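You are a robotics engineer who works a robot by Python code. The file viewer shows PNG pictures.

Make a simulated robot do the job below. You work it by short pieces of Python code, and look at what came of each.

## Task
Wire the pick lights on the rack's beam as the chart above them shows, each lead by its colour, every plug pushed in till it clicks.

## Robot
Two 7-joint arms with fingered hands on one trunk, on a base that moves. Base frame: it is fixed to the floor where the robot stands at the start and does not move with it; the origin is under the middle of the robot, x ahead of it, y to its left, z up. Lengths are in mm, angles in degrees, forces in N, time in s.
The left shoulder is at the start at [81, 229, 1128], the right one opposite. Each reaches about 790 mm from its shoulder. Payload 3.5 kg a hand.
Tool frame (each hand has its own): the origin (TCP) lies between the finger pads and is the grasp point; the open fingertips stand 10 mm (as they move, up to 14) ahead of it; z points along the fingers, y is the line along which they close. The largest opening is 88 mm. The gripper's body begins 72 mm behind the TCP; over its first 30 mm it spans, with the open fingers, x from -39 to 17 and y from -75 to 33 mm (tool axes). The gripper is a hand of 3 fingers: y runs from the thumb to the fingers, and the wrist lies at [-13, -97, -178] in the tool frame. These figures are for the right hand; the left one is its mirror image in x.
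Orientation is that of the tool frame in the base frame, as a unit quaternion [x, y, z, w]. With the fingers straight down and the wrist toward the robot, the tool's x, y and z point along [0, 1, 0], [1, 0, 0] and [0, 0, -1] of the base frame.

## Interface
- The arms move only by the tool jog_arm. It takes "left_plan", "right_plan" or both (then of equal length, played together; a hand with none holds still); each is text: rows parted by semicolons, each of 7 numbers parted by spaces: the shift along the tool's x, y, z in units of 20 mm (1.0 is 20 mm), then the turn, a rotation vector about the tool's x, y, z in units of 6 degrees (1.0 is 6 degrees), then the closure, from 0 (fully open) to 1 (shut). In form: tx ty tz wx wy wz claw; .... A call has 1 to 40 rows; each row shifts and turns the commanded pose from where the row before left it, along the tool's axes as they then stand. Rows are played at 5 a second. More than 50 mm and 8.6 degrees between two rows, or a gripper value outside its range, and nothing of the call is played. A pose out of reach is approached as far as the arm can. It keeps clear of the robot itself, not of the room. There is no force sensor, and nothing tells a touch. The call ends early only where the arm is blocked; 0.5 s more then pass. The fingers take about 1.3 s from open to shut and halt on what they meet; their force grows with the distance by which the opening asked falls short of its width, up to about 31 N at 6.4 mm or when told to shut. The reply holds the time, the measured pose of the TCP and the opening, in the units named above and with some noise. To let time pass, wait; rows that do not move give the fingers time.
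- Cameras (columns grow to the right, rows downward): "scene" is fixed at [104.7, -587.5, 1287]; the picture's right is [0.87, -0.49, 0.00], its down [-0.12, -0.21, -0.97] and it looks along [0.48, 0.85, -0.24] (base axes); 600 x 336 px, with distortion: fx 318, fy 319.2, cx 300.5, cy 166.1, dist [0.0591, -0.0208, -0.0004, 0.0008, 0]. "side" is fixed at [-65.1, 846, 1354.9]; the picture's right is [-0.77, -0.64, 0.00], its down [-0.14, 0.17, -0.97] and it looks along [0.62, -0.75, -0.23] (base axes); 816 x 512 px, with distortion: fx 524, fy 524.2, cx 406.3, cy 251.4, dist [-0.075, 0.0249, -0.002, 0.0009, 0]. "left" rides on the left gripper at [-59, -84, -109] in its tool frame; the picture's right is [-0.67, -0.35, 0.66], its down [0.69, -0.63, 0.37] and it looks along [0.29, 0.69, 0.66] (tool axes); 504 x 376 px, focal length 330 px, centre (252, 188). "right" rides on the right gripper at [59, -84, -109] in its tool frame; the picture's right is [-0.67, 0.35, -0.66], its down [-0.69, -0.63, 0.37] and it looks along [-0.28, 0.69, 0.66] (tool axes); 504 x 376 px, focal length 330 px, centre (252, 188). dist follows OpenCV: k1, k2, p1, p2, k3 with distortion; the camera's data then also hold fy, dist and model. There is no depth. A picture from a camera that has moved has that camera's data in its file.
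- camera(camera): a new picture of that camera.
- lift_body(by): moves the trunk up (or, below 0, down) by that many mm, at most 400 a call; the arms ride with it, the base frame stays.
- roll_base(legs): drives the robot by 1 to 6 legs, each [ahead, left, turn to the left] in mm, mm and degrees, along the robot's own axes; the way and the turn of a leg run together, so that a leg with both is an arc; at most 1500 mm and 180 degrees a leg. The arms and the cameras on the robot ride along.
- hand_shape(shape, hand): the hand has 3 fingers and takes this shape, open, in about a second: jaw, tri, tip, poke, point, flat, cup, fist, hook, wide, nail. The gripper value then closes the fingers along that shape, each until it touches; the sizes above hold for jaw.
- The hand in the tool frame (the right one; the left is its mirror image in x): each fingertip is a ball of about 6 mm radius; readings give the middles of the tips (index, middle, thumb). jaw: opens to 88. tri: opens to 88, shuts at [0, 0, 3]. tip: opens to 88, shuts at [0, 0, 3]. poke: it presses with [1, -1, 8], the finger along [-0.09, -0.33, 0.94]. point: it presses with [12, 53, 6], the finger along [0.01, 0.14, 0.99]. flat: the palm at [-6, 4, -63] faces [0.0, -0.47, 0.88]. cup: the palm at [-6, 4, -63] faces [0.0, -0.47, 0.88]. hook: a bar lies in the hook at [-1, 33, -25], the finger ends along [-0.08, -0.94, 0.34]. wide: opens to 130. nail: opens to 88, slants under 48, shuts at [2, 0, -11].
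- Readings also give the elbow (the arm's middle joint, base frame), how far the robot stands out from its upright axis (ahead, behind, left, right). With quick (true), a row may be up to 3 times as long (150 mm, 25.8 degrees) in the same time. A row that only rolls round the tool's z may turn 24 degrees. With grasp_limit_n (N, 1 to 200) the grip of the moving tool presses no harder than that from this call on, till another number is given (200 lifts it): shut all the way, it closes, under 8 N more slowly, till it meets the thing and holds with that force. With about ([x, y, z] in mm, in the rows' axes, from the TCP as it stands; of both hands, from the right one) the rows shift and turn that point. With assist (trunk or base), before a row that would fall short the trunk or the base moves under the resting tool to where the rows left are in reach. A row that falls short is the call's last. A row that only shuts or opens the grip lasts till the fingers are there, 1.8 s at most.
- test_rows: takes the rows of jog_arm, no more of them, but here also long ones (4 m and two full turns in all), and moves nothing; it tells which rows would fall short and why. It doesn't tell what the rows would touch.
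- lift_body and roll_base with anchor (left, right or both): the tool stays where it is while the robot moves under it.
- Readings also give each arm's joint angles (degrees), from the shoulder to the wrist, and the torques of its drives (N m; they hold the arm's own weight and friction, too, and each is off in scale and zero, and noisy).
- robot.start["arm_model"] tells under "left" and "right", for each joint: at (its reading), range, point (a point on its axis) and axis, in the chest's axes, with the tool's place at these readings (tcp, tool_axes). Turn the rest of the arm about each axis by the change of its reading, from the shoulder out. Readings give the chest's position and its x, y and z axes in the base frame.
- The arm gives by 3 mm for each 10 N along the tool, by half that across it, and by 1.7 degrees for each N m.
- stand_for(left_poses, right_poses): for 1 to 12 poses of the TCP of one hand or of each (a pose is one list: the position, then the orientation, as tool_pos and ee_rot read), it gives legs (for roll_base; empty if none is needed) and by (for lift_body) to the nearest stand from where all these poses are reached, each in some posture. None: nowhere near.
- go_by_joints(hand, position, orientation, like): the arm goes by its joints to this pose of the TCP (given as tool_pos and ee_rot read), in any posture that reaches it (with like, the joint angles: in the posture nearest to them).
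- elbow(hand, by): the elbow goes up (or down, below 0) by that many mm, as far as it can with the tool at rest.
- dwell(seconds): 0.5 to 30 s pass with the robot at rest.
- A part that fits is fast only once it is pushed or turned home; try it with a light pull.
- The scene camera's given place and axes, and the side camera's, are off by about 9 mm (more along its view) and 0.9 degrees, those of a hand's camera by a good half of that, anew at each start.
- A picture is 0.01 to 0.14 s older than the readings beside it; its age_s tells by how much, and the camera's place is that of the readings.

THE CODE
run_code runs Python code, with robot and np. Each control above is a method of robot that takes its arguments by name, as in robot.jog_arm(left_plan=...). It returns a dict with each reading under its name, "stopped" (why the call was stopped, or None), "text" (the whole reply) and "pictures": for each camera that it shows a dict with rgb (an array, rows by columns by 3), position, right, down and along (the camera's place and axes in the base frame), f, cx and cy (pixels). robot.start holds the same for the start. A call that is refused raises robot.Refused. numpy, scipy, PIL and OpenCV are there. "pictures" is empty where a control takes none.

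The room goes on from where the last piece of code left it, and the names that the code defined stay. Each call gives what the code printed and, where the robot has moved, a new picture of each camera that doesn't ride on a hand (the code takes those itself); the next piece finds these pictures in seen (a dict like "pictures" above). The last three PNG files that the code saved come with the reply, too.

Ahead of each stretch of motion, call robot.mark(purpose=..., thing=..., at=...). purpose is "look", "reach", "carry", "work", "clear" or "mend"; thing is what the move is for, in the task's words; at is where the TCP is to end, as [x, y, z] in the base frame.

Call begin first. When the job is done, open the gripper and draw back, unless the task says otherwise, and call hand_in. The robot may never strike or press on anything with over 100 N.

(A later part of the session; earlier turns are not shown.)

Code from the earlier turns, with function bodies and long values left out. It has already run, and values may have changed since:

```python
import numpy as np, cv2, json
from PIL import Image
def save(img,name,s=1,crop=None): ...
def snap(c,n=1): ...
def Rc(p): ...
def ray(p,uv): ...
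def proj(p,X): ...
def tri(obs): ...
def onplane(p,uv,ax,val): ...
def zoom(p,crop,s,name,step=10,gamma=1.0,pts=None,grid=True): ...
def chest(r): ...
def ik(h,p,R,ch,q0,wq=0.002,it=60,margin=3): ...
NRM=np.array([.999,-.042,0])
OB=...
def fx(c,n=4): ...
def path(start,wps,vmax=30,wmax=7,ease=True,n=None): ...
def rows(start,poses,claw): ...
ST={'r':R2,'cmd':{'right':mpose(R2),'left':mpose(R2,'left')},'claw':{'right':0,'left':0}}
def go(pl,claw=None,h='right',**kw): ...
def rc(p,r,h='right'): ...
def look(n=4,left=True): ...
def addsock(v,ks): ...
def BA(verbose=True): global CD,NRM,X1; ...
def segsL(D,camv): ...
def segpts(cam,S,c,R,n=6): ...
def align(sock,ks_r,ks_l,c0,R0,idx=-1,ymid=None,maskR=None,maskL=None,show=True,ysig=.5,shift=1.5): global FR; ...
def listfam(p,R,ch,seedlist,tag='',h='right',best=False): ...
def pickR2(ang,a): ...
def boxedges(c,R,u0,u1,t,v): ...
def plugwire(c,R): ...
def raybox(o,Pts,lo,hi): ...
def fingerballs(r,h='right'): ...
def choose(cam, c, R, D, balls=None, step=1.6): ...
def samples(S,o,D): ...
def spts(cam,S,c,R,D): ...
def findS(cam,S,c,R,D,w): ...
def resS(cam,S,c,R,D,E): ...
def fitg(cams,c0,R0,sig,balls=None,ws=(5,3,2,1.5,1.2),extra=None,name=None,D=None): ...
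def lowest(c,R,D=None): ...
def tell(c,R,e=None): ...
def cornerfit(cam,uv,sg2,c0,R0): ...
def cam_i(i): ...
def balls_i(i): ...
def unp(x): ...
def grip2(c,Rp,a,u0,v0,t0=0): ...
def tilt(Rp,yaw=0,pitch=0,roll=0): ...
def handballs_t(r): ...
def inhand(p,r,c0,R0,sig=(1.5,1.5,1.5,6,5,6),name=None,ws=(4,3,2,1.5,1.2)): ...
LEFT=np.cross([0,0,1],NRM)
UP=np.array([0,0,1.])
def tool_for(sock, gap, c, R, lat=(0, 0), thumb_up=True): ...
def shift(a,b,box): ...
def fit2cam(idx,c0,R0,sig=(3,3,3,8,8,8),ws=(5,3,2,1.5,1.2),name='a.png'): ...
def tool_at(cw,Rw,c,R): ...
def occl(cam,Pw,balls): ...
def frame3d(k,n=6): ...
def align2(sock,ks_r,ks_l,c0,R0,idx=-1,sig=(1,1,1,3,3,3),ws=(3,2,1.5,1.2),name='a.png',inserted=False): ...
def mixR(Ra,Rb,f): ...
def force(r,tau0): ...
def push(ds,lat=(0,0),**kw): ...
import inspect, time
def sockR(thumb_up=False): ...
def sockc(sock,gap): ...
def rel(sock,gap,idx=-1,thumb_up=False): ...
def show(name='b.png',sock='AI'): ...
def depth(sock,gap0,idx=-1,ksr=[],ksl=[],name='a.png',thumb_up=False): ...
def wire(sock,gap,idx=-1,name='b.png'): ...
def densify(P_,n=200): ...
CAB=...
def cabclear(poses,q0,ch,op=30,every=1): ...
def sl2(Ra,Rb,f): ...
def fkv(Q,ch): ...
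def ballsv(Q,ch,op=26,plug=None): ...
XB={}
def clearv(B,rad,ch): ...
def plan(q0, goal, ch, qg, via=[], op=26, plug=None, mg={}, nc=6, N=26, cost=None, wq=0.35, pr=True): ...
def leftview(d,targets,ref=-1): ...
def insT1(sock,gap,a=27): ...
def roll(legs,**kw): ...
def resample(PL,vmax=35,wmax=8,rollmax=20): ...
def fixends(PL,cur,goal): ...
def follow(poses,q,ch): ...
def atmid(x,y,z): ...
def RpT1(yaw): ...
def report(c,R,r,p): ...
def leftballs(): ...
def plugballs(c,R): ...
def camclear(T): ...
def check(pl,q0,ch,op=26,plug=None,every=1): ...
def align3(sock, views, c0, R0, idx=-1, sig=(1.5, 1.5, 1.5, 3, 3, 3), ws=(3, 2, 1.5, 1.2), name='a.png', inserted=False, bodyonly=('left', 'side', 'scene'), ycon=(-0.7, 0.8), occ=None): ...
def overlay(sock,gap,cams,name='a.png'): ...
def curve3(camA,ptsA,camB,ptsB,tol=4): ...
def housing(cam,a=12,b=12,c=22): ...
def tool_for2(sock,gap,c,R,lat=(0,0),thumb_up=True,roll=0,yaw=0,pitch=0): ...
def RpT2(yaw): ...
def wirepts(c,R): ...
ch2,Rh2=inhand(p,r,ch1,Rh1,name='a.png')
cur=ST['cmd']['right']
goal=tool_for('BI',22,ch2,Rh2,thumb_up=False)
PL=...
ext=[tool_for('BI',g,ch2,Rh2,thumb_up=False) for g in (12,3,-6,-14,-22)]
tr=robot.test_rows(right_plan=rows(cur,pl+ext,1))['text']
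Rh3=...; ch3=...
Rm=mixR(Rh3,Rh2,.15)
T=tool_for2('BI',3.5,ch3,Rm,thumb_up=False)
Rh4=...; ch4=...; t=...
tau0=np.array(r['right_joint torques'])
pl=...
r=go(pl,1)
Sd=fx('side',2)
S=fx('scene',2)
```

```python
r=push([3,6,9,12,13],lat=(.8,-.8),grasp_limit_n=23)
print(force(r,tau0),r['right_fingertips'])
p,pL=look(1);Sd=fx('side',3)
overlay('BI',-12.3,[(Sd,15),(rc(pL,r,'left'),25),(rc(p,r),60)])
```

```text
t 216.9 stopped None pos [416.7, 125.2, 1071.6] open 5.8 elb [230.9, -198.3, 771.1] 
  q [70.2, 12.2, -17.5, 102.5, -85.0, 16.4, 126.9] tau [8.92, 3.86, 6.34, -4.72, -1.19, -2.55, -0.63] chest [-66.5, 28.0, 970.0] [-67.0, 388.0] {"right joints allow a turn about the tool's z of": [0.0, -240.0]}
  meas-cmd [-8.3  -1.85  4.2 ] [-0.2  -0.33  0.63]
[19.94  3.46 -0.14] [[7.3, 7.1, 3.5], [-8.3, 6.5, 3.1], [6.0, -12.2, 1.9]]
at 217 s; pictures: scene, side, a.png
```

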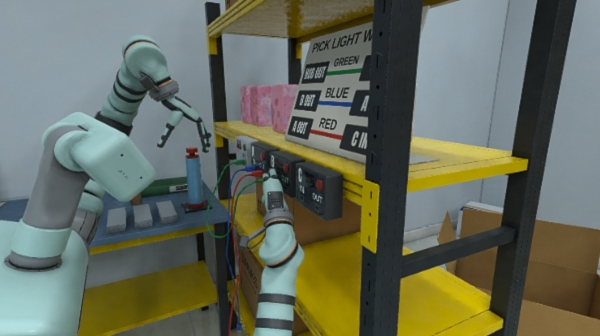

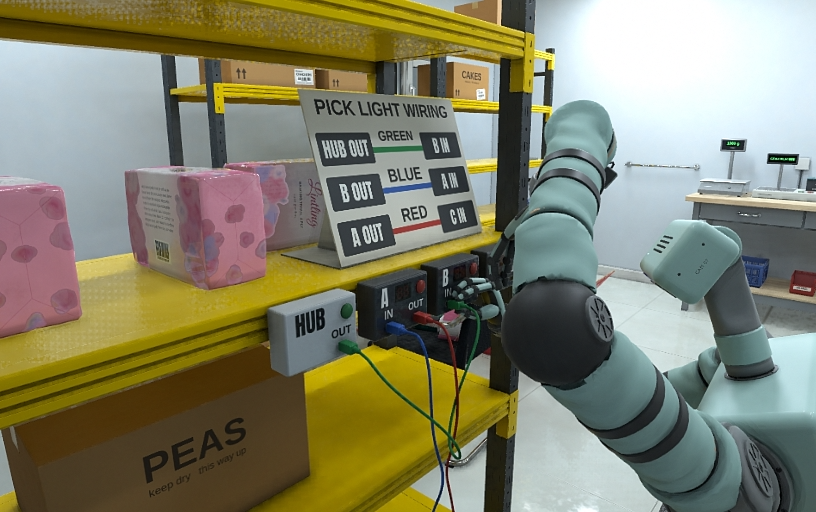

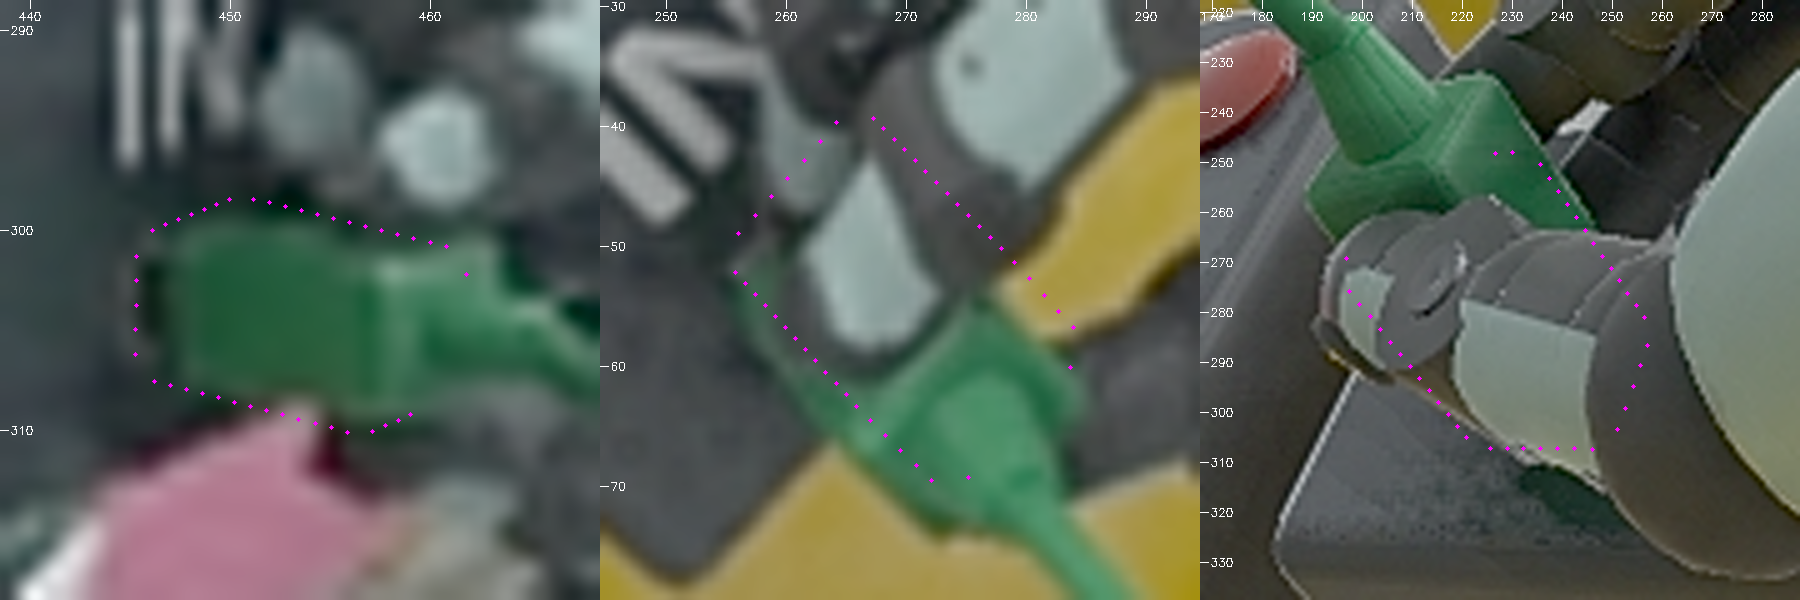

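```python
p,pL=look(3);Sd=fx('side',4)
t6,ch6,Rh6=align3('BI',{'right':(None,['BO']),'left':(None,[]),'side':(Sd,[])},*rel('BI',-7.5),sig=(2,2,2,4,4,4),ws=(5,4,3,2,1.5,1.2),ycon=(-2.8,3),inserted=True)
print(((np.array(r['right_fingertips'])-ch6)@Rh6).round(1))
```

```text
in hand c [ 2.09 -1.92  5.48] lean 14.9 yaw -4.5 roll 6.0
  tip to socket: gap -6.51 left -1.14 up 0.37 | nose left -2.24 up -4.72 deg, roll 3.54 dx [-0.17 -2.13 -1.01] [ 0.45 -2.49  0.57] [-0.7   0.49  0.    0.  ] rms 0.91
[[-6.2 -8.4  1.5]
 [ 8.7 -8.6  5.9]
 [-3.9 10.8  1.3]]
at 217 s; pictures: a.png
```

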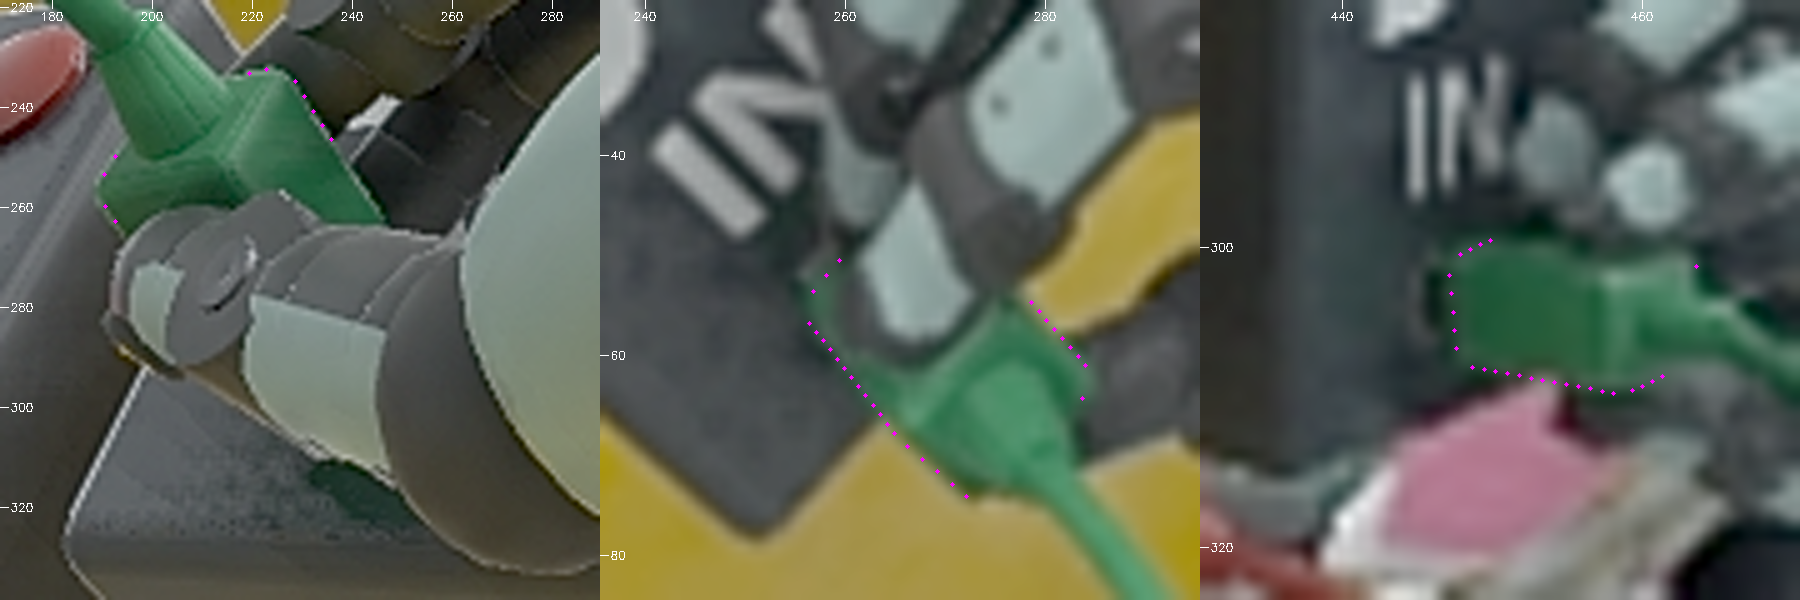

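```python
r=push([0,0,0],lat=(0,-3.3))
print(force(r,tau0),r['right_fingertips'])
p,pL=look(1);Sd=fx('side',3)
overlay('BI',-12.3,[(Sd,15),(rc(pL,r,'left'),25),(rc(p,r),60)])
```

```text
t 217.8 stopped None pos [415.8, 125.1, 1069.1] open 5.6 elb [228.2, -203.5, 776.8] 
  q [70.3, 13.5, -18.8, 102.3, -79.8, 14.4, 123.5] tau [7.21, 3.9, 4.76, -5.34, -1.08, -1.98, -0.54] chest [-66.5, 28.0, 970.3] [-67.0, 388.0] {"right joints allow a turn about the tool's z of": [0.0, -240.0]}
  meas-cmd [-9.2  -1.95  5.  ] [-0.07 -0.51  0.47]
[17.26  2.55 -4.97] [[7.3, 7.1, 3.5], [-7.9, 8.7, 3.1], [6.0, -12.2, 1.9]]
at 218 s; pictures: scene, side, a.png
```

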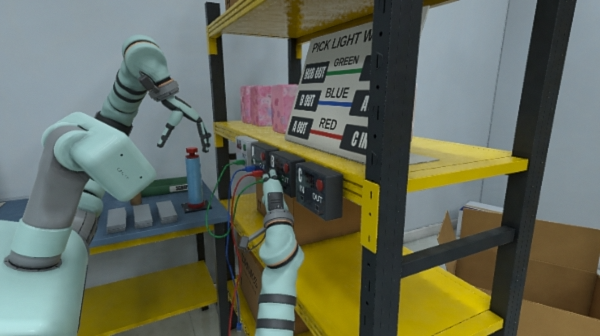

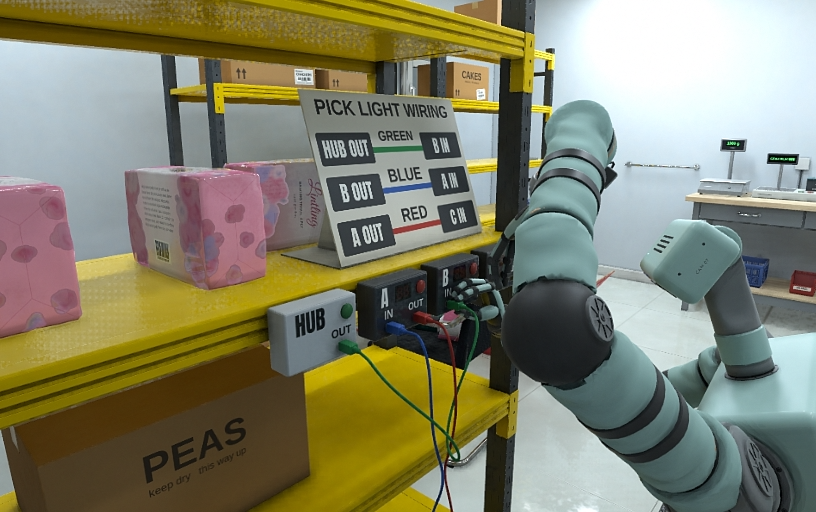

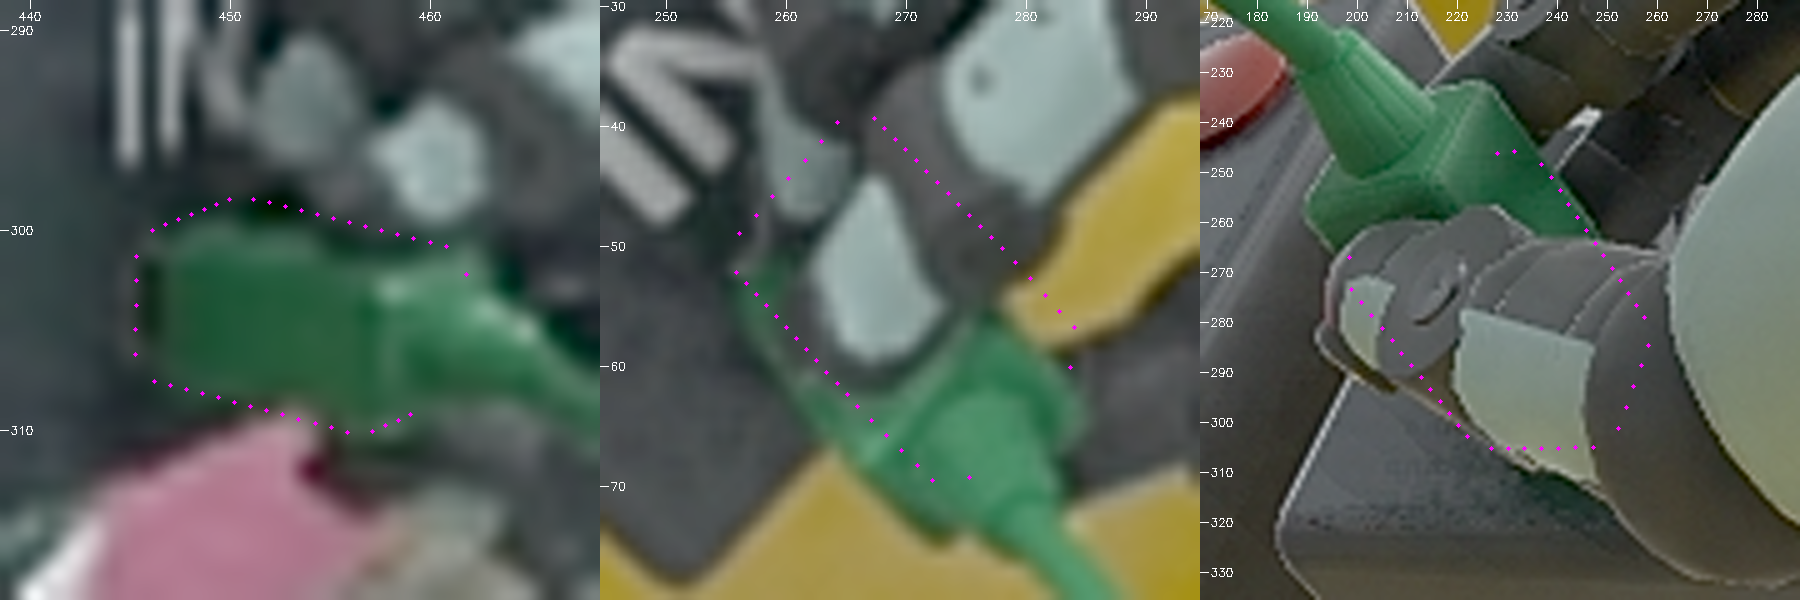

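```python
cur=ST['cmd']['right']
tg=grip2(sockc('BI',-7),sockR(),22,-20.5,0.0,0)
U=(cur[0]-NRM*12+UP*2.3,cur[1])
robot.mark(purpose='reach',thing='collar of the green plug in B IN',at=tg[0].round().tolist())
pl=[(cur[0]*.5+U[0]*.5,cur[1]),U,U,U]+path(U,[tg],n=3)
r=go(pl,[1,1,1,.75,.75,.75,.75])
p,pL=look(3);Sd=fx('side',3)
print(force(r,tau0))
t6,ch6,Rh6=align3('BI',{'right':(None,['BO']),'left':(None,['BI']),'side':(Sd,[])},*rel('BI',-7),sig=(2,2,2,3,3,3),ws=(3,2,1.5,1.2),ycon=(0,5),inserted=True)
print(((np.array(r['right_fingertips'])-ch6)@Rh6).round(1))
```

```text
t 220.5 stopped None pos [396.1, 126.3, 1066.0] open 23.8 elb [263.3, -295.5, 860.3] 
  q [82.5, 37.5, -43.7, 112.2, -55.1, -21.5, 133.0] tau [12.87, 2.98, 5.23, 1.53, -0.07, -0.3, 0.01] chest [-63.3, 27.0, 969.1] [-67.0, 388.0] {"right joints allow a turn about the tool's z of": [110.0, 0.0]}
  meas-cmd [ 0.66 -1.35  0.58] [0.11 0.14 0.07]
[ 1.01 -4.15  0.74]
  in hand c [-17.86  -1.55  11.82] lean 18.2 yaw 0.2 roll 0.0
  tip to socket: gap -8.09 left 0.67 up -0.40 | nose left -3.71 up 0.07 deg, roll -0.08 dx [0.08 1.02 0.51] [ 0.06 -0.05  0.08] [-0.37 -0.01  0.    0.  ] rms 0.4
[[-24.2 -18.6   1.2]
 [-11.5 -18.    5.6]
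 [-20.   17.2   3.4]]
at 220 s; pictures: scene, side, a.png
```

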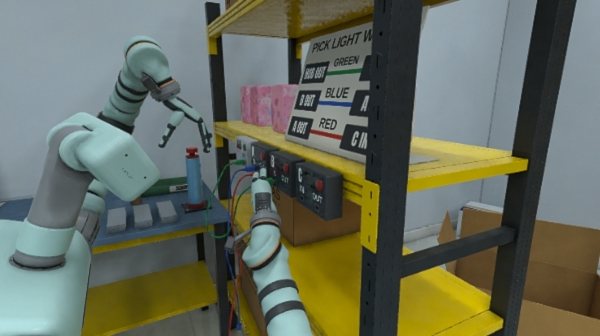

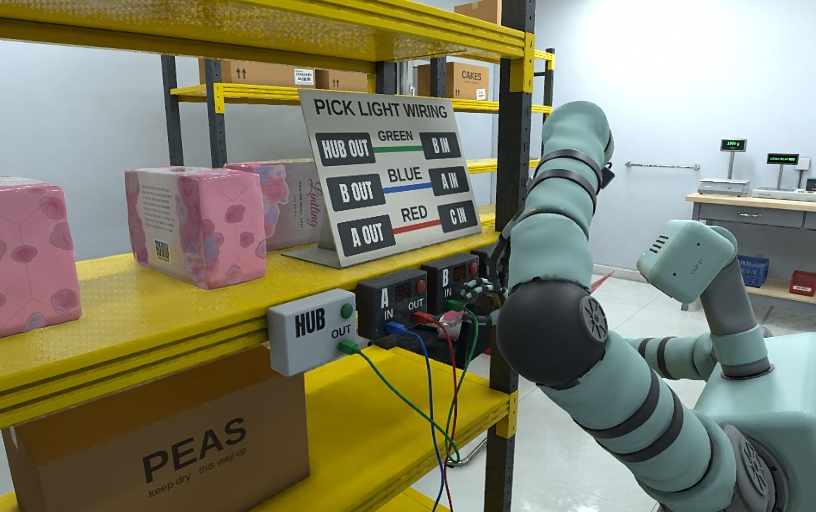

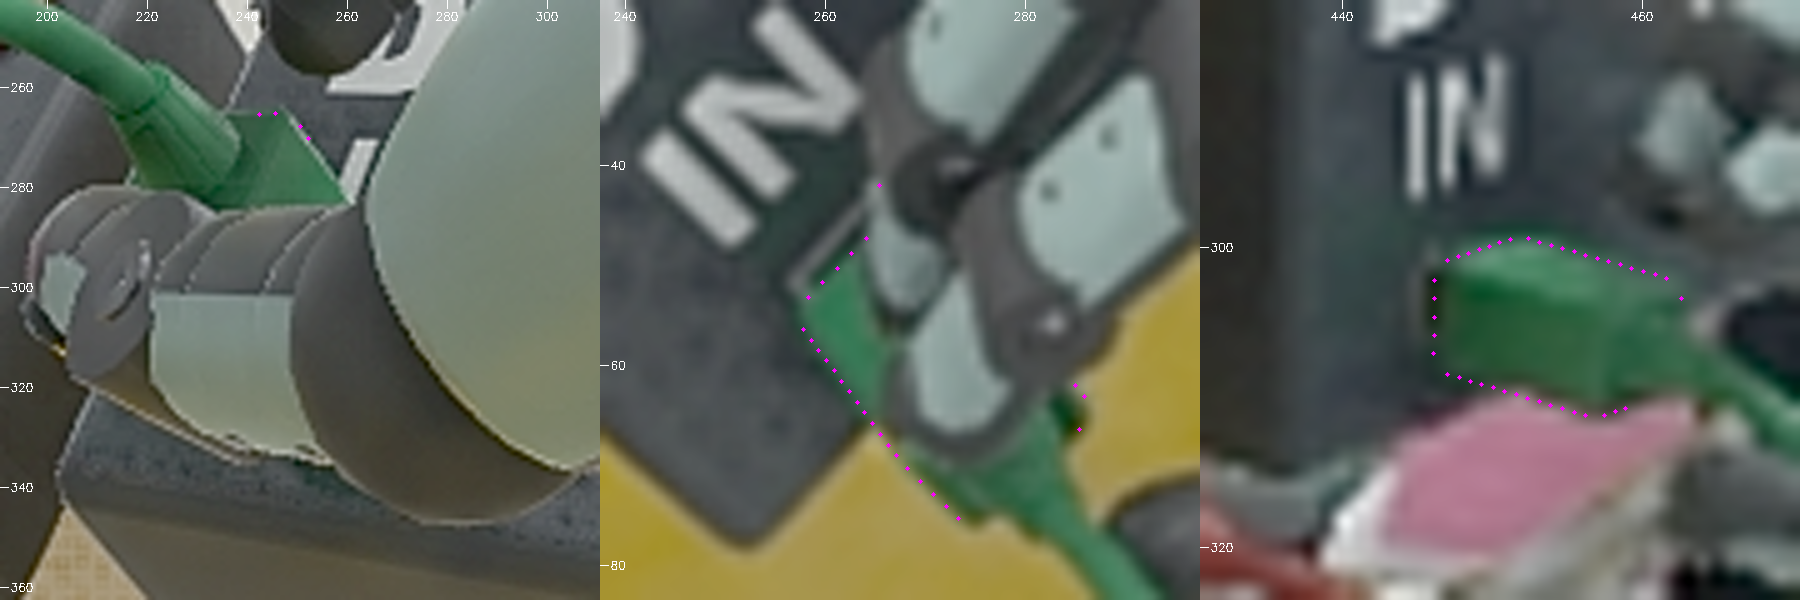

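```python
cur=ST['cmd']['right'];t1=(cur[0]+LEFT*2.6+NRM*1.0-UP*.5,cur[1])
robot.mark(purpose='work',thing='green plug into B IN',at=(cur[0]+NRM*8).round().tolist())
r=go([t1,t1],[.75,1],grasp_limit_n=20)
tau0=np.array(r['right_joint torques']);print(r['right_fingertips'])
r=push([4,8,11,13],lat=(-1.6,-1.0))
print(force(r,tau0),r['right_fingertips'])
p,pL=look(1);Sd=fx('side',3)
overlay('BI',-12.3,[(Sd,15),(rc(pL,r,'left'),25),(rc(p,r),60)])
```

```text
t 222.4 stopped None pos [393.8, 130.7, 1067.2] open 1.1 elb [263.5, -293.7, 858.5] 
  q [82.3, 36.9, -43.7, 111.9, -55.8, -21.1, 133.1] tau [11.08, 3.91, 6.04, -1.01, 0.08, -0.95, -0.12] chest [-63.7, 28.4, 969.8] [-67.0, 388.0] {"right joints allow a turn about the tool's z of": [110.0, 0.0]}
  meas-cmd [-2.74  0.5   2.28] [ 0.08 -0.02  0.39]
[[3.9, 1.1, 2.3], [-9.1, 8.7, 3.6], [-2.7, -9.2, 2.0]]
t 223.6 stopped None pos [400.0, 129.2, 1066.9] open 0.2 elb [262.5, -287.8, 851.1] 
  q [81.0, 35.3, -41.4, 109.7, -60.6, -17.3, 135.1] tau [8.58, 6.97, 6.99, -7.45, 0.11, -2.16, -0.61] chest [-67.1, 28.0, 969.8] [-67.0, 388.0] {"right joints allow a turn about the tool's z of": [120.0, 0.0]}
  meas-cmd [-9.47  1.14  2.98] [-0.    0.    0.56]
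[14.2   2.48 -0.33] [[6.0, -0.1, 2.0], [-6.9, 9.6, 3.4], [0.2, -9.2, 1.6]]
at 224 s; pictures: scene, side, a.png
```

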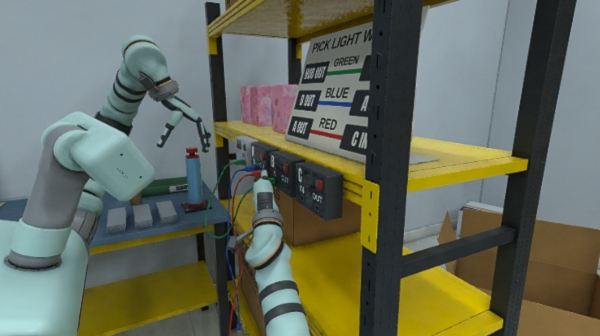

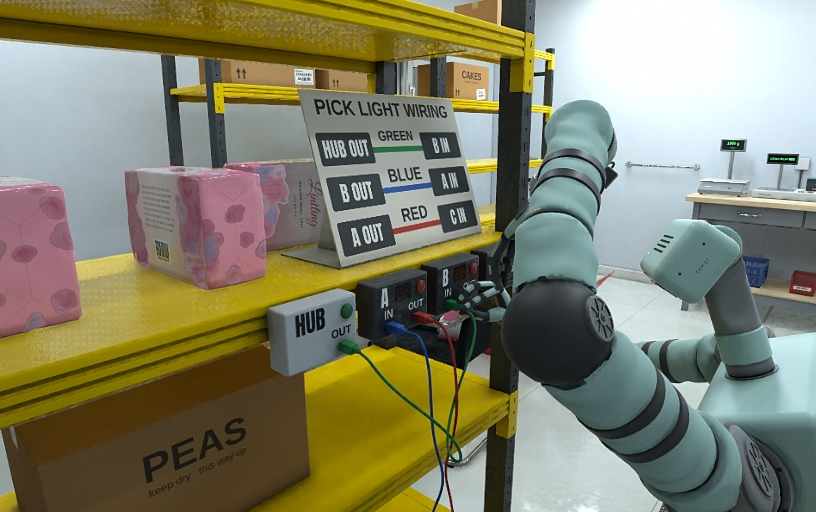

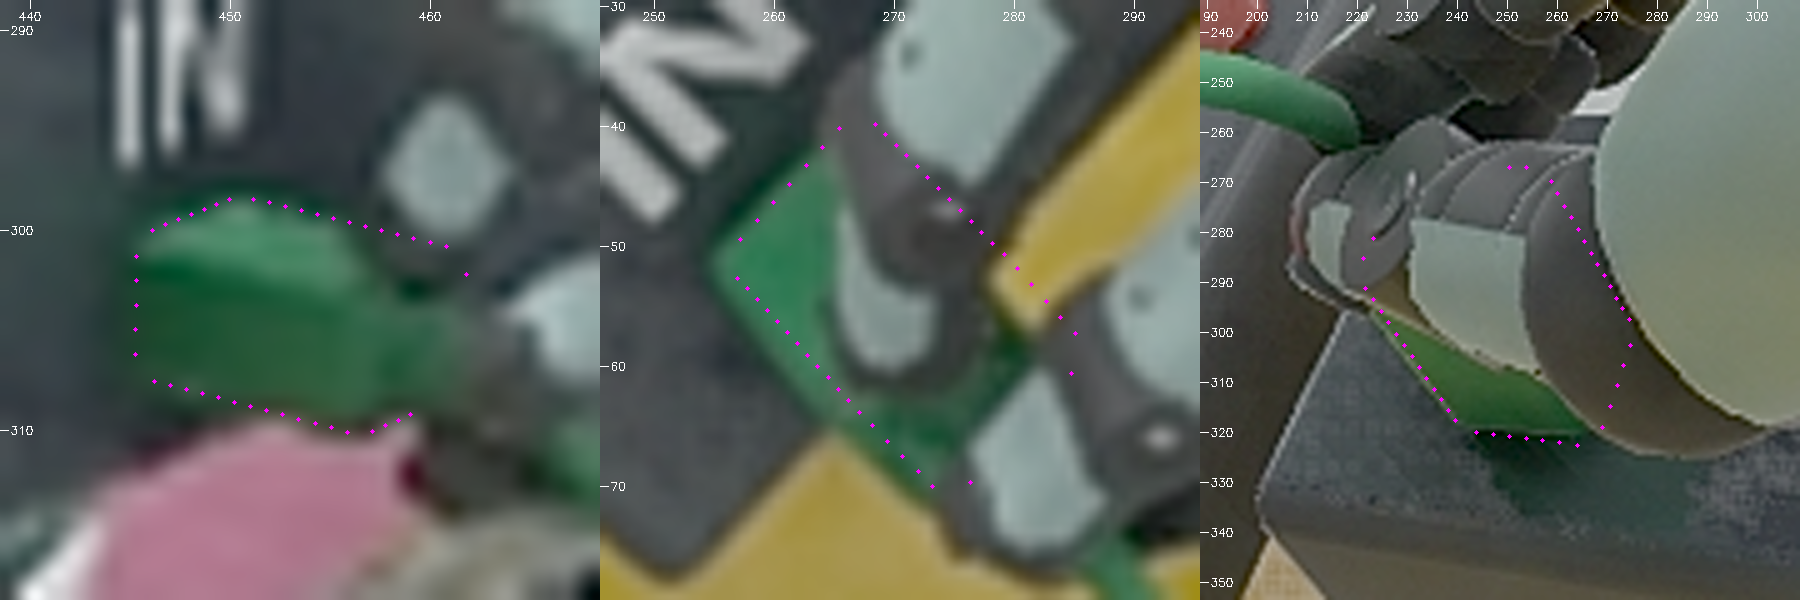

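```python
cur=ST['cmd']['right'];Sd0=Sd;pL0=pL
robot.mark(purpose='work',thing='light pull on the green plug in B IN',at=(cur[0]-NRM*16).round().tolist())
r=push([-6,-12,-16.5],lat=(0,1))
print(force(r,tau0),r['right_fingertips'])
p,pL=look(2);Sd=fx('side',4);S=fx('scene',5)
print(shift(Sd0,Sd,(441,296,452,309)),'plug',shift(pL0,pL,(251,43,263,60)),'label',shift(pL0,pL,(238,22,256,48)))
overlay('BI',-12.3,[(Sd,15),(rc(pL,r,'left'),25),(rc(p,r),60)])
save(pL['rgb'],'b.png',2);save(S['rgb'],'c.png',5,(190,150,330,336))
```

```text
t 224.7 stopped None pos [396.2, 129.1, 1065.8] open 0.2 elb [266.0, -297.8, 859.9] 
  q [82.3, 37.2, -43.8, 112.6, -53.6, -22.1, 131.2] tau [14.26, 1.5, 4.6, 4.01, -0.1, 0.28, 0.14] chest [-61.1, 27.3, 969.0] [-67.0, 388.0] {"right joints allow a turn about the tool's z of": [110.0, 0.0]}
  meas-cmd [3.22 0.35 0.88] [ 0.1   0.06 -0.2 ]
[-9.92  1.48  0.6 ] [[4.5, -2.1, 1.9], [-7.2, 8.4, 4.1], [-4.0, -6.4, 1.9]]
[-0.03 -0.06] plug [0.84 0.68] label [0.81 0.58]
at 225 s; pictures: scene, side, a.png, b.png, c.png
```

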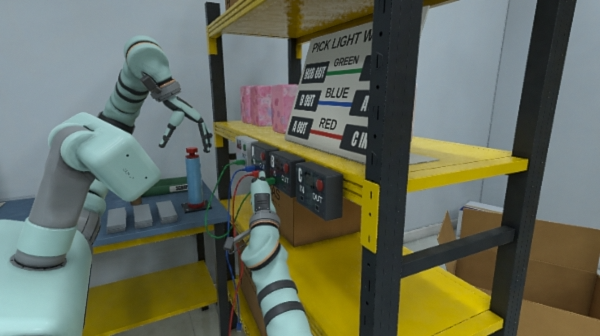

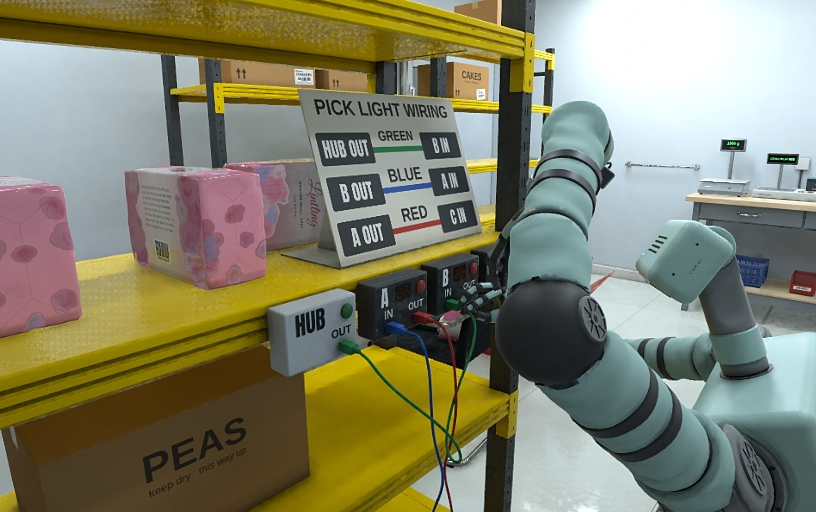

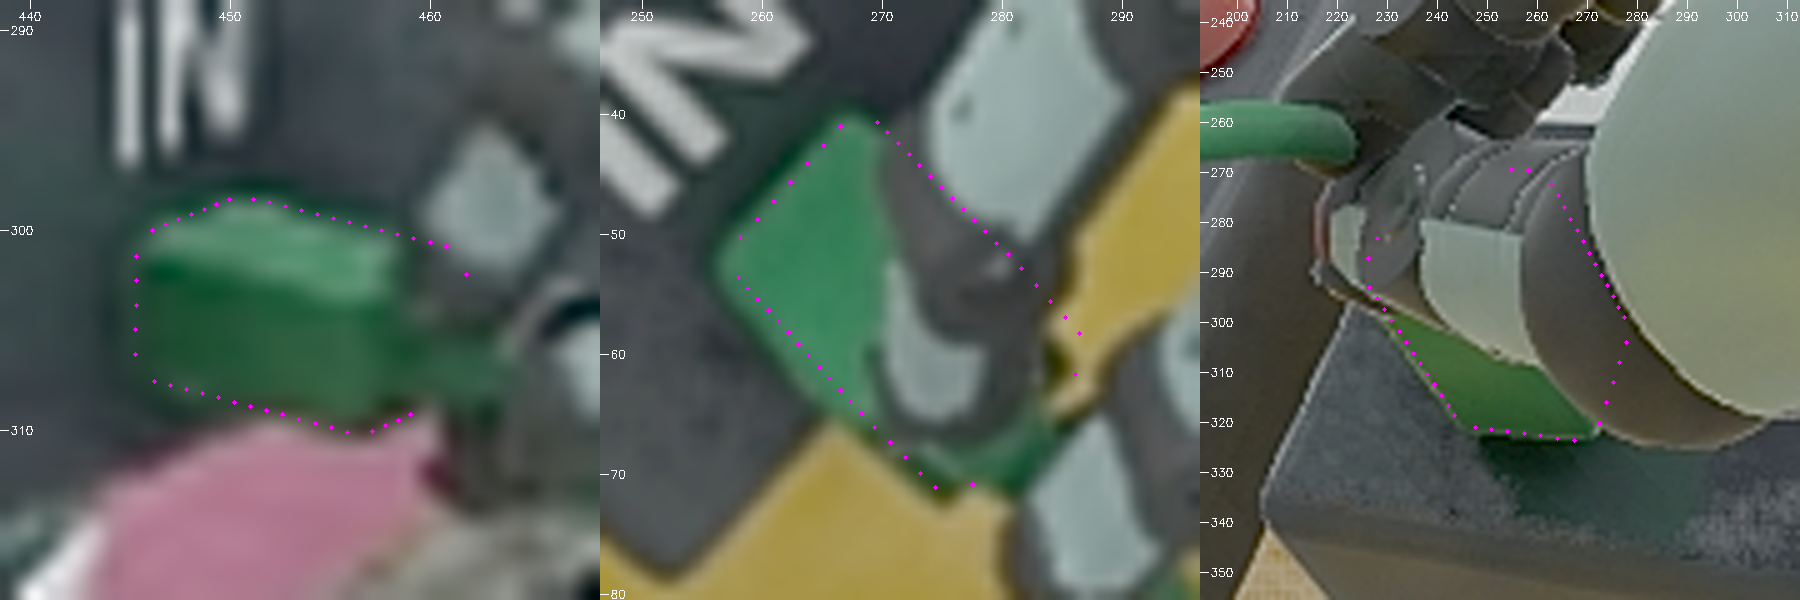

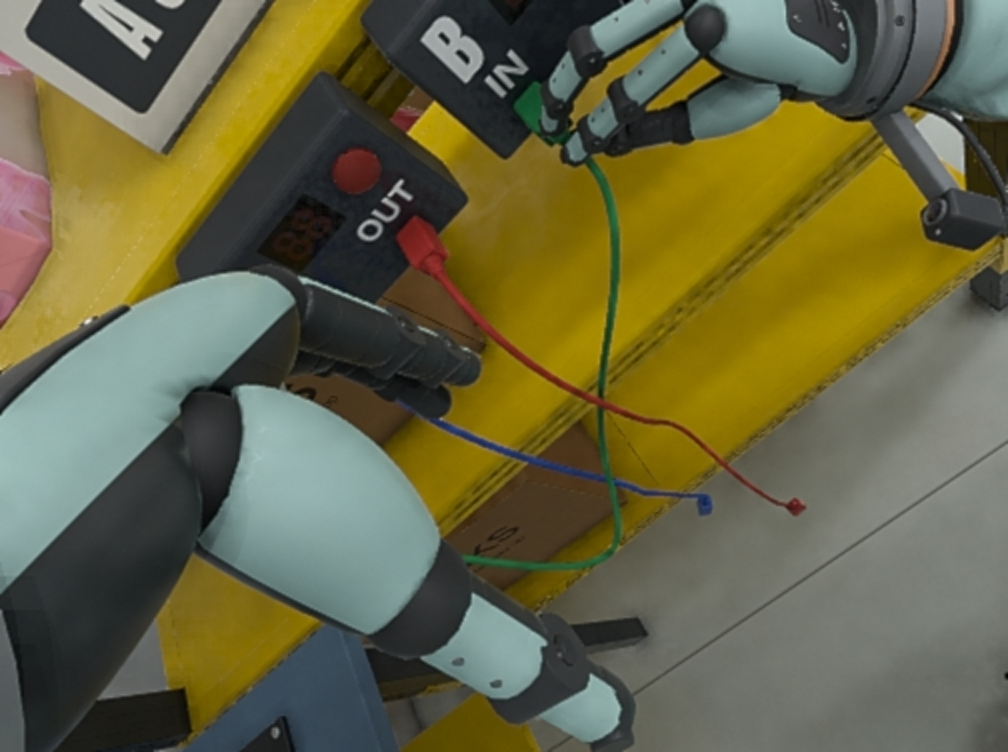

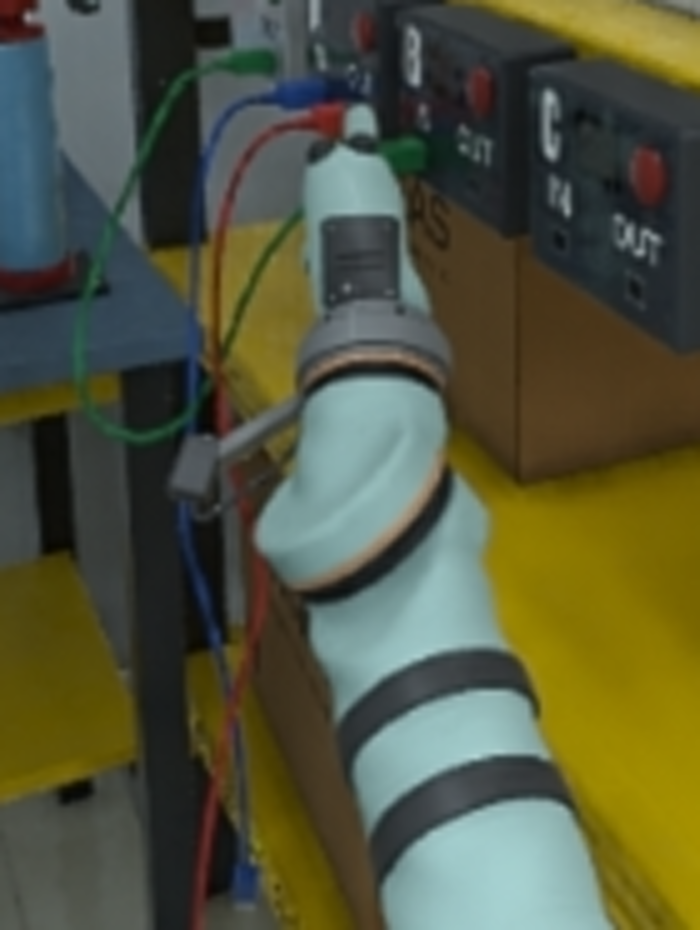

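```python
pL=snap('left',10);camL=rc(pL,r,'left');S=fx('scene',10)
def hangR(psi,n=np.array([0,0,-1.])):
    n=n/np.linalg.norm(n);t=np.array([np.cos(np.radians(psi)),np.sin(np.radians(psi)),0]);t=t-n*(t@n);t/=np.linalg.norm(t);return np.array([n,t,np.cross(n,t)]).T
cb,e=tri([(S,(238.4,326)),(camL,(352,251.5))]);print(cb,e)
Image.fromarray(np.hstack([zoom(camL,(338,238,368,268),20,None,gamma=.7),zoom(camL,(382,238,412,268),20,None,gamma=.7),zoom(S,(226,312,250,336),25,None,gamma=.7)])).save('a.png')
for X in (cb,):
    print([ (k,(proj(camL,X+d*10)-proj(camL,X))[0].round(1)) for k,d in zip('xyz',np.eye(3))])
o,d=ray(camL,(397.5,253));print([onplane(camL,(397.5,253),2,z).round() for z in (540,550,560)])
```

```text
[376.34 292.53 551.97] [0.6, 0.6]
[('x', array([-2.9, -3.6])), ('y', array([-3.4,  2.8])), ('z', array([-1.5, -0.4]))]
[array([318., 222., 540.]), array([316., 221., 550.]), array([314., 219., 560.])]
at 225 s; pictures: a.png
```

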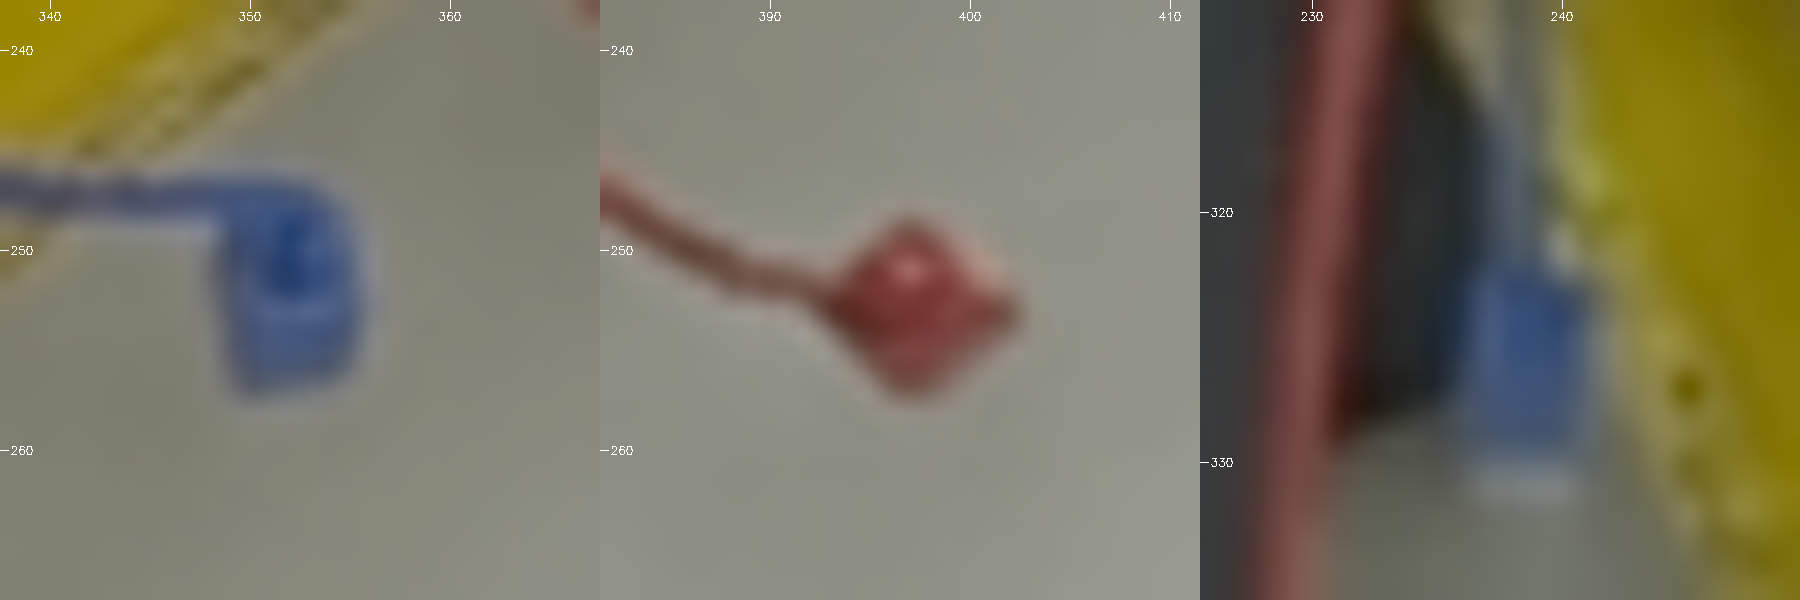

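```python
def hangRp(psi,n=np.array([0,0,-1.]),typ=1):
    # psi: heading of the tool's y (thumb -> fingers); returns [n,t,v] for grip2
    n=n/np.linalg.norm(n);y=np.array([np.cos(np.radians(psi)),np.sin(np.radians(psi)),0]);y=y-n*(y@n);y/=np.linalg.norm(y)
    v=np.cross(n,-y)*(1 if typ==1 else -1);return np.array([n,-y,v]).T
ch=chest(r)
SE2=[[60,0,-40,70,-150,70,110],[60,10,-60,60,-100,70,60],[60,10,-60,60,-150,70,0],[60,10,-60,60,60,-70,-30],[60,10,-60,60,20,-70,100],[60,10,-60,60,60,-70,-130],[60,10,-60,60,-150,70,-100]]
cred=np.array([316,221,550.])
for nm,c_,psi in (('blue',cb,61),('red',cred,90)):
    g=grip2(c_,hangRp(psi),25,-3,.8);print(nm,g[0].round(),g[1][:,2].round(2),g[1][:,1].round(2))
    for d in ((0,0,0),(0,100,0),(0,-100,0)):
        listfam(*g,(ch[0]+d,ch[1]),SE2,nm+str(d))
for sock,d in (('BO',0),('BO',-60),('CI',0),('CI',-130)):
    listfam(*insT1(sock,0,25),(ch[0]+[0,d,0],ch[1]),[[115,22,-37,89,-136,100,-5],[115,22,-37,89,60,-100,-160],[115,22,-37,89,90,-100,160]],sock+str(d))
```

```text
blue [373. 294. 555.] [ 0.79 -0.44 -0.42] [0.48 0.87 0.  ]
blue(0, 100, 0) 11 [ 71. -10. -88.  57.   1. -89.  57.] sc 27 trunk 94 elb [172.  20. 752.] ok elbow z (701, 852)
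red [312. 221. 553.] [ 0.91 -0.   -0.42] [0. 1. 0.]
red(0, 0, 0) 15 [ 65.   3. -89.  79. -16. -66.  36.] sc 52 trunk 111 elb [ 176. -150.  724.] ok elbow z (666, 893)
red(0, 0, 0) 11 [ 66.   3. -90.  79. -15. -67.  38.] sc 52 trunk 112 elb [ 180. -148.  728.] ok elbow z (666, 777)
red(0, 100, 0) 20 [ 63.  22. -92.  98. -18. -68.  39.] sc 89 trunk 150 elb [ 189. -147.  730.] ok elbow z (651, 872)
red(0, 100, 0) 13 [ 60.  22. -89.  98. -20. -66.  35.] sc 89 trunk 148 elb [ 178. -150.  722.] ok elbow z (651, 722)
red(0, -100, 0) 3 [ 71. -20. -91.  46. -17. -56.  42.] sc 6 trunk 70 elb [ 141. -137.  759.] ok elbow z (745, 772)
BO0 14 [ 104.   49.  -33.  110. -123.   92.   -5.] sc 67 units 71 elb [ 280. -318.  989.] ok elbow z (912, 1199)
BO0 14 [  95.   26.  -11.  110.  112. -127. -119.] sc 68 units 70 elb [ 296. -232.  912.] ok elbow z (887, 1190)
BO-60 13 [132.  55. -72. 106. -99.  57.  12.] sc 71 units 71 elb [ 251. -367. 1111.] ok elbow z (935, 1216)
BO-60 14 [ 127.   53.  -64.  106.  109.  -64. -135.] sc 71 units 71 elb [ 263. -364. 1087.] ok elbow z (888, 1208)
CI0 15 [  90.   48.  -11.  114. -131.  112.  -22.] sc 59 units 84 elb [ 267. -343.  931.] ok elbow z (893, 1161)
CI0 13 [  89.   39.   -4.  114.  125. -126. -123.] sc 59 units 84 elb [ 278. -309.  909.] ok elbow z (882, 1116)
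CI-130 13 [ 108.   42.  -37.  107. -127.   91.   -1.] sc 73 units 84 elb [ 292. -412.  998.] ok elbow z (933, 1213)
CI-130 14 [ 100.   27.  -20.  107.  106. -115. -121.] sc 74 units 84 elb [ 300. -353.  936.] ok elbow z (888, 1205)
at 225 s; pictures: none, as the robot has not moved
```

```python
gL=np.array([(592,165),(612,220),(614,290),(603,380),(606,460),(617,520),(612,555),(570,567),(465,560)])/2-.25
curve3(Sd,[(475,330),(470,360),(459,392),(451,420),(448,445),(453,461),(460,455),(448,435),(425,416),(400,396),(375,368)],camL,gL)
rL=np.array([(440,275),(480,322),(530,362),(590,396),(640,416),(675,424),(720,460),(760,492),(795,506)])/2-.25
curve3(Sd,[(448,338),(455,365),(457,400),(453,440),(447,465),(446,485),(450,508)],camL,rL)
curve3(S,[(242,262),(241,275),(236,295),(231,315),(229.5,334)],camL,rL)
src=inspect.getsource(plan).replace("np.maximum(0,22-Q[1:,5])*2","np.maximum(0,22-Q[1:,5]*np.sign(qg[5]))*2");exec(src.replace('def plan(','def plan2('))
```

```text
(475, 330) [[366.0, 146.0, 1036.0]]
(470, 360) [[353.0, 181.0, 999.0], [287.0, 286.0, 1055.0]]
(459, 392) [[351.0, 215.0, 957.0], [295.0, 300.0, 1011.0]]
(451, 420) [[349.0, 239.0, 919.0], [301.0, 310.0, 970.0]]
(448, 445) [[339.0, 261.0, 890.0], [303.0, 313.0, 931.0]]
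(453, 461) [[318.0, 276.0, 878.0], [299.0, 305.0, 903.0]]
(460, 455) [[306.0, 277.0, 894.0], [294.0, 296.0, 910.0]]
(448, 435) [[345.0, 252.0, 900.0], [303.0, 313.0, 946.0]]
(425, 416) [[433.0, 195.0, 875.0], [325.0, 335.0, 978.0]]
(400, 396) [[542.0, 132.0, 850.0]]
(375, 368) []
(448, 338) [[370.0, 220.0, 1045.0]]
(455, 365) [[355.0, 220.0, 1004.0]]
(457, 400) [[351.0, 220.0, 945.0]]
(453, 440) [[357.0, 219.0, 869.0]]
(447, 465) [[368.0, 220.0, 818.0]]
(446, 485) [[369.0, 220.0, 779.0]]
(450, 508) [[358.0, 222.0, 739.0]]
(242, 262) [[373.0, 222.0, 811.0]]
(241, 275) [[368.0, 220.0, 773.0], [367.0, 220.0, 773.0]]
(236, 295) [[352.0, 224.0, 712.0]]
(231, 315) [[336.0, 228.0, 651.0]]
(229.5, 334) [[328.0, 227.0, 592.0]]
at 225 s; pictures: none, as the robot has not moved
```

```python
CAB['green']=densify([(444,375,1065),(406,377,1065),(375,372,1052),(325,335,978),(303,313,931),(298,296,895),(318,276,878),(339,261,890),(349,239,919),(351,215,957),(353,181,999),(366,146,1036),(396,130,1065),(434,129,1065)],120)
CAB['red']=densify([(437,215,1065),(400,216.5,1065),(385,218,1062),(370,220,1045),(355,220,1004),(351,220,945),(357,219,869),(370,220,815),(368,220,773),(352,224,712),(336,228,651),(326,226,592),(316,222,530)],120)
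OB['drinks']=([490,100,330],[900,700,640]);OB['bottom']=([462,-215,270],[900,1200,335])
r=ST['r'];cur=ST['cmd']['right'];ch=chest(r);q0=r['right_joint angles'];XB['left']=leftballs()
cred=np.array([319,223,552.]);gp=grip2(cred,hangRp(90),30,-3,1.0);pre=(gp[0]-gp[1][:,2]*60,gp[1]);print(pre[0])
listfam(*pre,ch,SE2,'pre');listfam(*gp,ch,SE2,'grasp')
W1=(cur[0]-cur[1][:,2]*38+NRM*4,cur[1]);q1,_=ik('right',*W1,ch,q0);print(q1.round())
Q,PL=plan2(q1,pre,ch,[60,5,-85,90,-16,-66,36],via=[[70,35,-65,125,-30,-50,90]],mg={'units':38,'lower':35,'blue':35,'green':30,'red':35,'post':60},nc=6,N=26)
pl1=resample(fixends(PL,W1,pre),vmax=38,wmax=8);pl0=[cur,(cur[0]*.55+W1[0]*.45,cur[1]),W1];print(len(pl1))
print(robot.test_rows(right_plan=rows(cur,pl0+pl1+path(pre,[gp],n=3),.7))['text'])
```

```text
[263.44 223.   585.  ]
pre 15 [ 67.   3. -91.  92.  -3. -79.  37.] sc 53 trunk 115 elb [ 185. -149.  732.] ok elbow z (662, 913)
pre 11 [ 66.   3. -90.  92.  -3. -78.  36.] sc 53 trunk 113 elb [ 181. -150.  728.] ok elbow z (661, 785)
grasp 15 [ 67.   4. -88.  80.  -9. -65.  35.] sc 53 trunk 116 elb [ 187. -150.  734.] ok elbow z (668, 912)
grasp 11 [ 70.   4. -91.  80.  -7. -66.  39.] sc 54 trunk 119 elb [ 196. -146.  743.] ok elbow z (668, 797)
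[ 78.  43. -41. 118. -53. -21. 132.]
0 [ 381.   94. 1065.] z [ 0.41  0.91 -0.  ] y [0. 0. 1.] [ 78.  43. -41. 118. -53. -21. 132.] elb [ 253. -328.  854.] [('green', 32), ('units', 35)]
2 [ 368.   97. 1026.] z [ 0.46  0.88 -0.07] y [-0.03  0.1   0.99] [ 76.  45. -45. 123. -49. -23. 122.] elb [ 244. -340.  847.] [('green', 30), ('units', 49)]
4 [358. 106. 986.] z [ 0.51  0.85 -0.14] y [-0.06  0.2   0.98] [ 75.  45. -50. 125. -43. -26. 110.] elb [ 239. -343.  841.] [('green', 39), ('units', 72)]
6 [348. 119. 946.] z [ 0.56  0.8  -0.21] y [-0.09  0.31  0.95] [ 74.  45. -55. 126. -38. -29.  99.] elb [ 239. -340.  835.] [('green', 56), ('red', 84)]
8 [339. 132. 907.] z [ 0.6   0.75 -0.28] y [-0.1   0.42  0.9 ] [ 74.  43. -60. 127. -33. -33.  89.] elb [ 239. -332.  829.] [('red', 70), ('green', 72)]
10 [330. 145. 867.] z [ 0.64  0.68 -0.34] y [-0.11  0.53  0.84] [ 74.  40. -66. 126. -28. -38.  79.] elb [ 241. -320.  821.] [('red', 59), ('green', 84)]
12 [322. 157. 828.] z [ 0.69  0.61 -0.4 ] y [-0.12  0.63  0.77] [ 74.  37. -71. 125. -24. -44.  70.] elb [ 241. -304.  811.] [('red', 55), ('green', 95)]
14 [313. 169. 790.] z [ 0.72  0.53 -0.44] y [-0.11  0.73  0.68] [ 74.  33. -75. 123. -19. -50.  63.] elb [ 241. -285.  800.] [('red', 58), ('blue', 94)]
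16 [304. 180. 752.] z [ 0.76  0.44 -0.48] y [-0.1   0.81  0.58] [ 74.  29. -79. 120. -15. -56.  57.] elb [ 239. -264.  788.] [('red', 56), ('blue', 92)]
18 [295. 191. 714.] z [ 0.79  0.34 -0.51] y [-0.09  0.88  0.46] [ 73.  24. -83. 116. -12. -63.  51.] elb [ 234. -241.  776.] [('red', 49), ('blue', 93)]
20 [286. 201. 677.] z [ 0.82  0.25 -0.52] y [-0.07  0.94  0.34] [ 73.  18. -86. 111.  -8. -69.  47.] elb [ 227. -215.  765.] [('red', 45), ('blue', 99)]
22 [277. 210. 640.] z [ 0.84  0.15 -0.52] y [-0.04  0.98  0.2 ] [ 72.  13. -89. 104.  -5. -74.  44.] elb [ 217. -188.  755.] [('red', 44), ('blue', 103)]
24 [268. 219. 603.] z [ 0.86  0.05 -0.51] y [-0.02  1.    0.07] [ 71.   7. -92.  96.  -2. -79.  42.] elb [ 204. -159.  747.] [('red', 48), ('blue', 106)]
cost 1104 len 512 turn 96 [ 70.   3. -94.  92.  -0. -81.  41.] {'units': 35, 'red': 44, 'green': 29}
15
every row is in reach
right fingertips at the last pose, as now bent (base frame): [[316.0, 222.0, 551.0], [323.0, 232.0, 560.0], [320.0, 217.0, 559.0]]
at 225 s; pictures: scene, side
```

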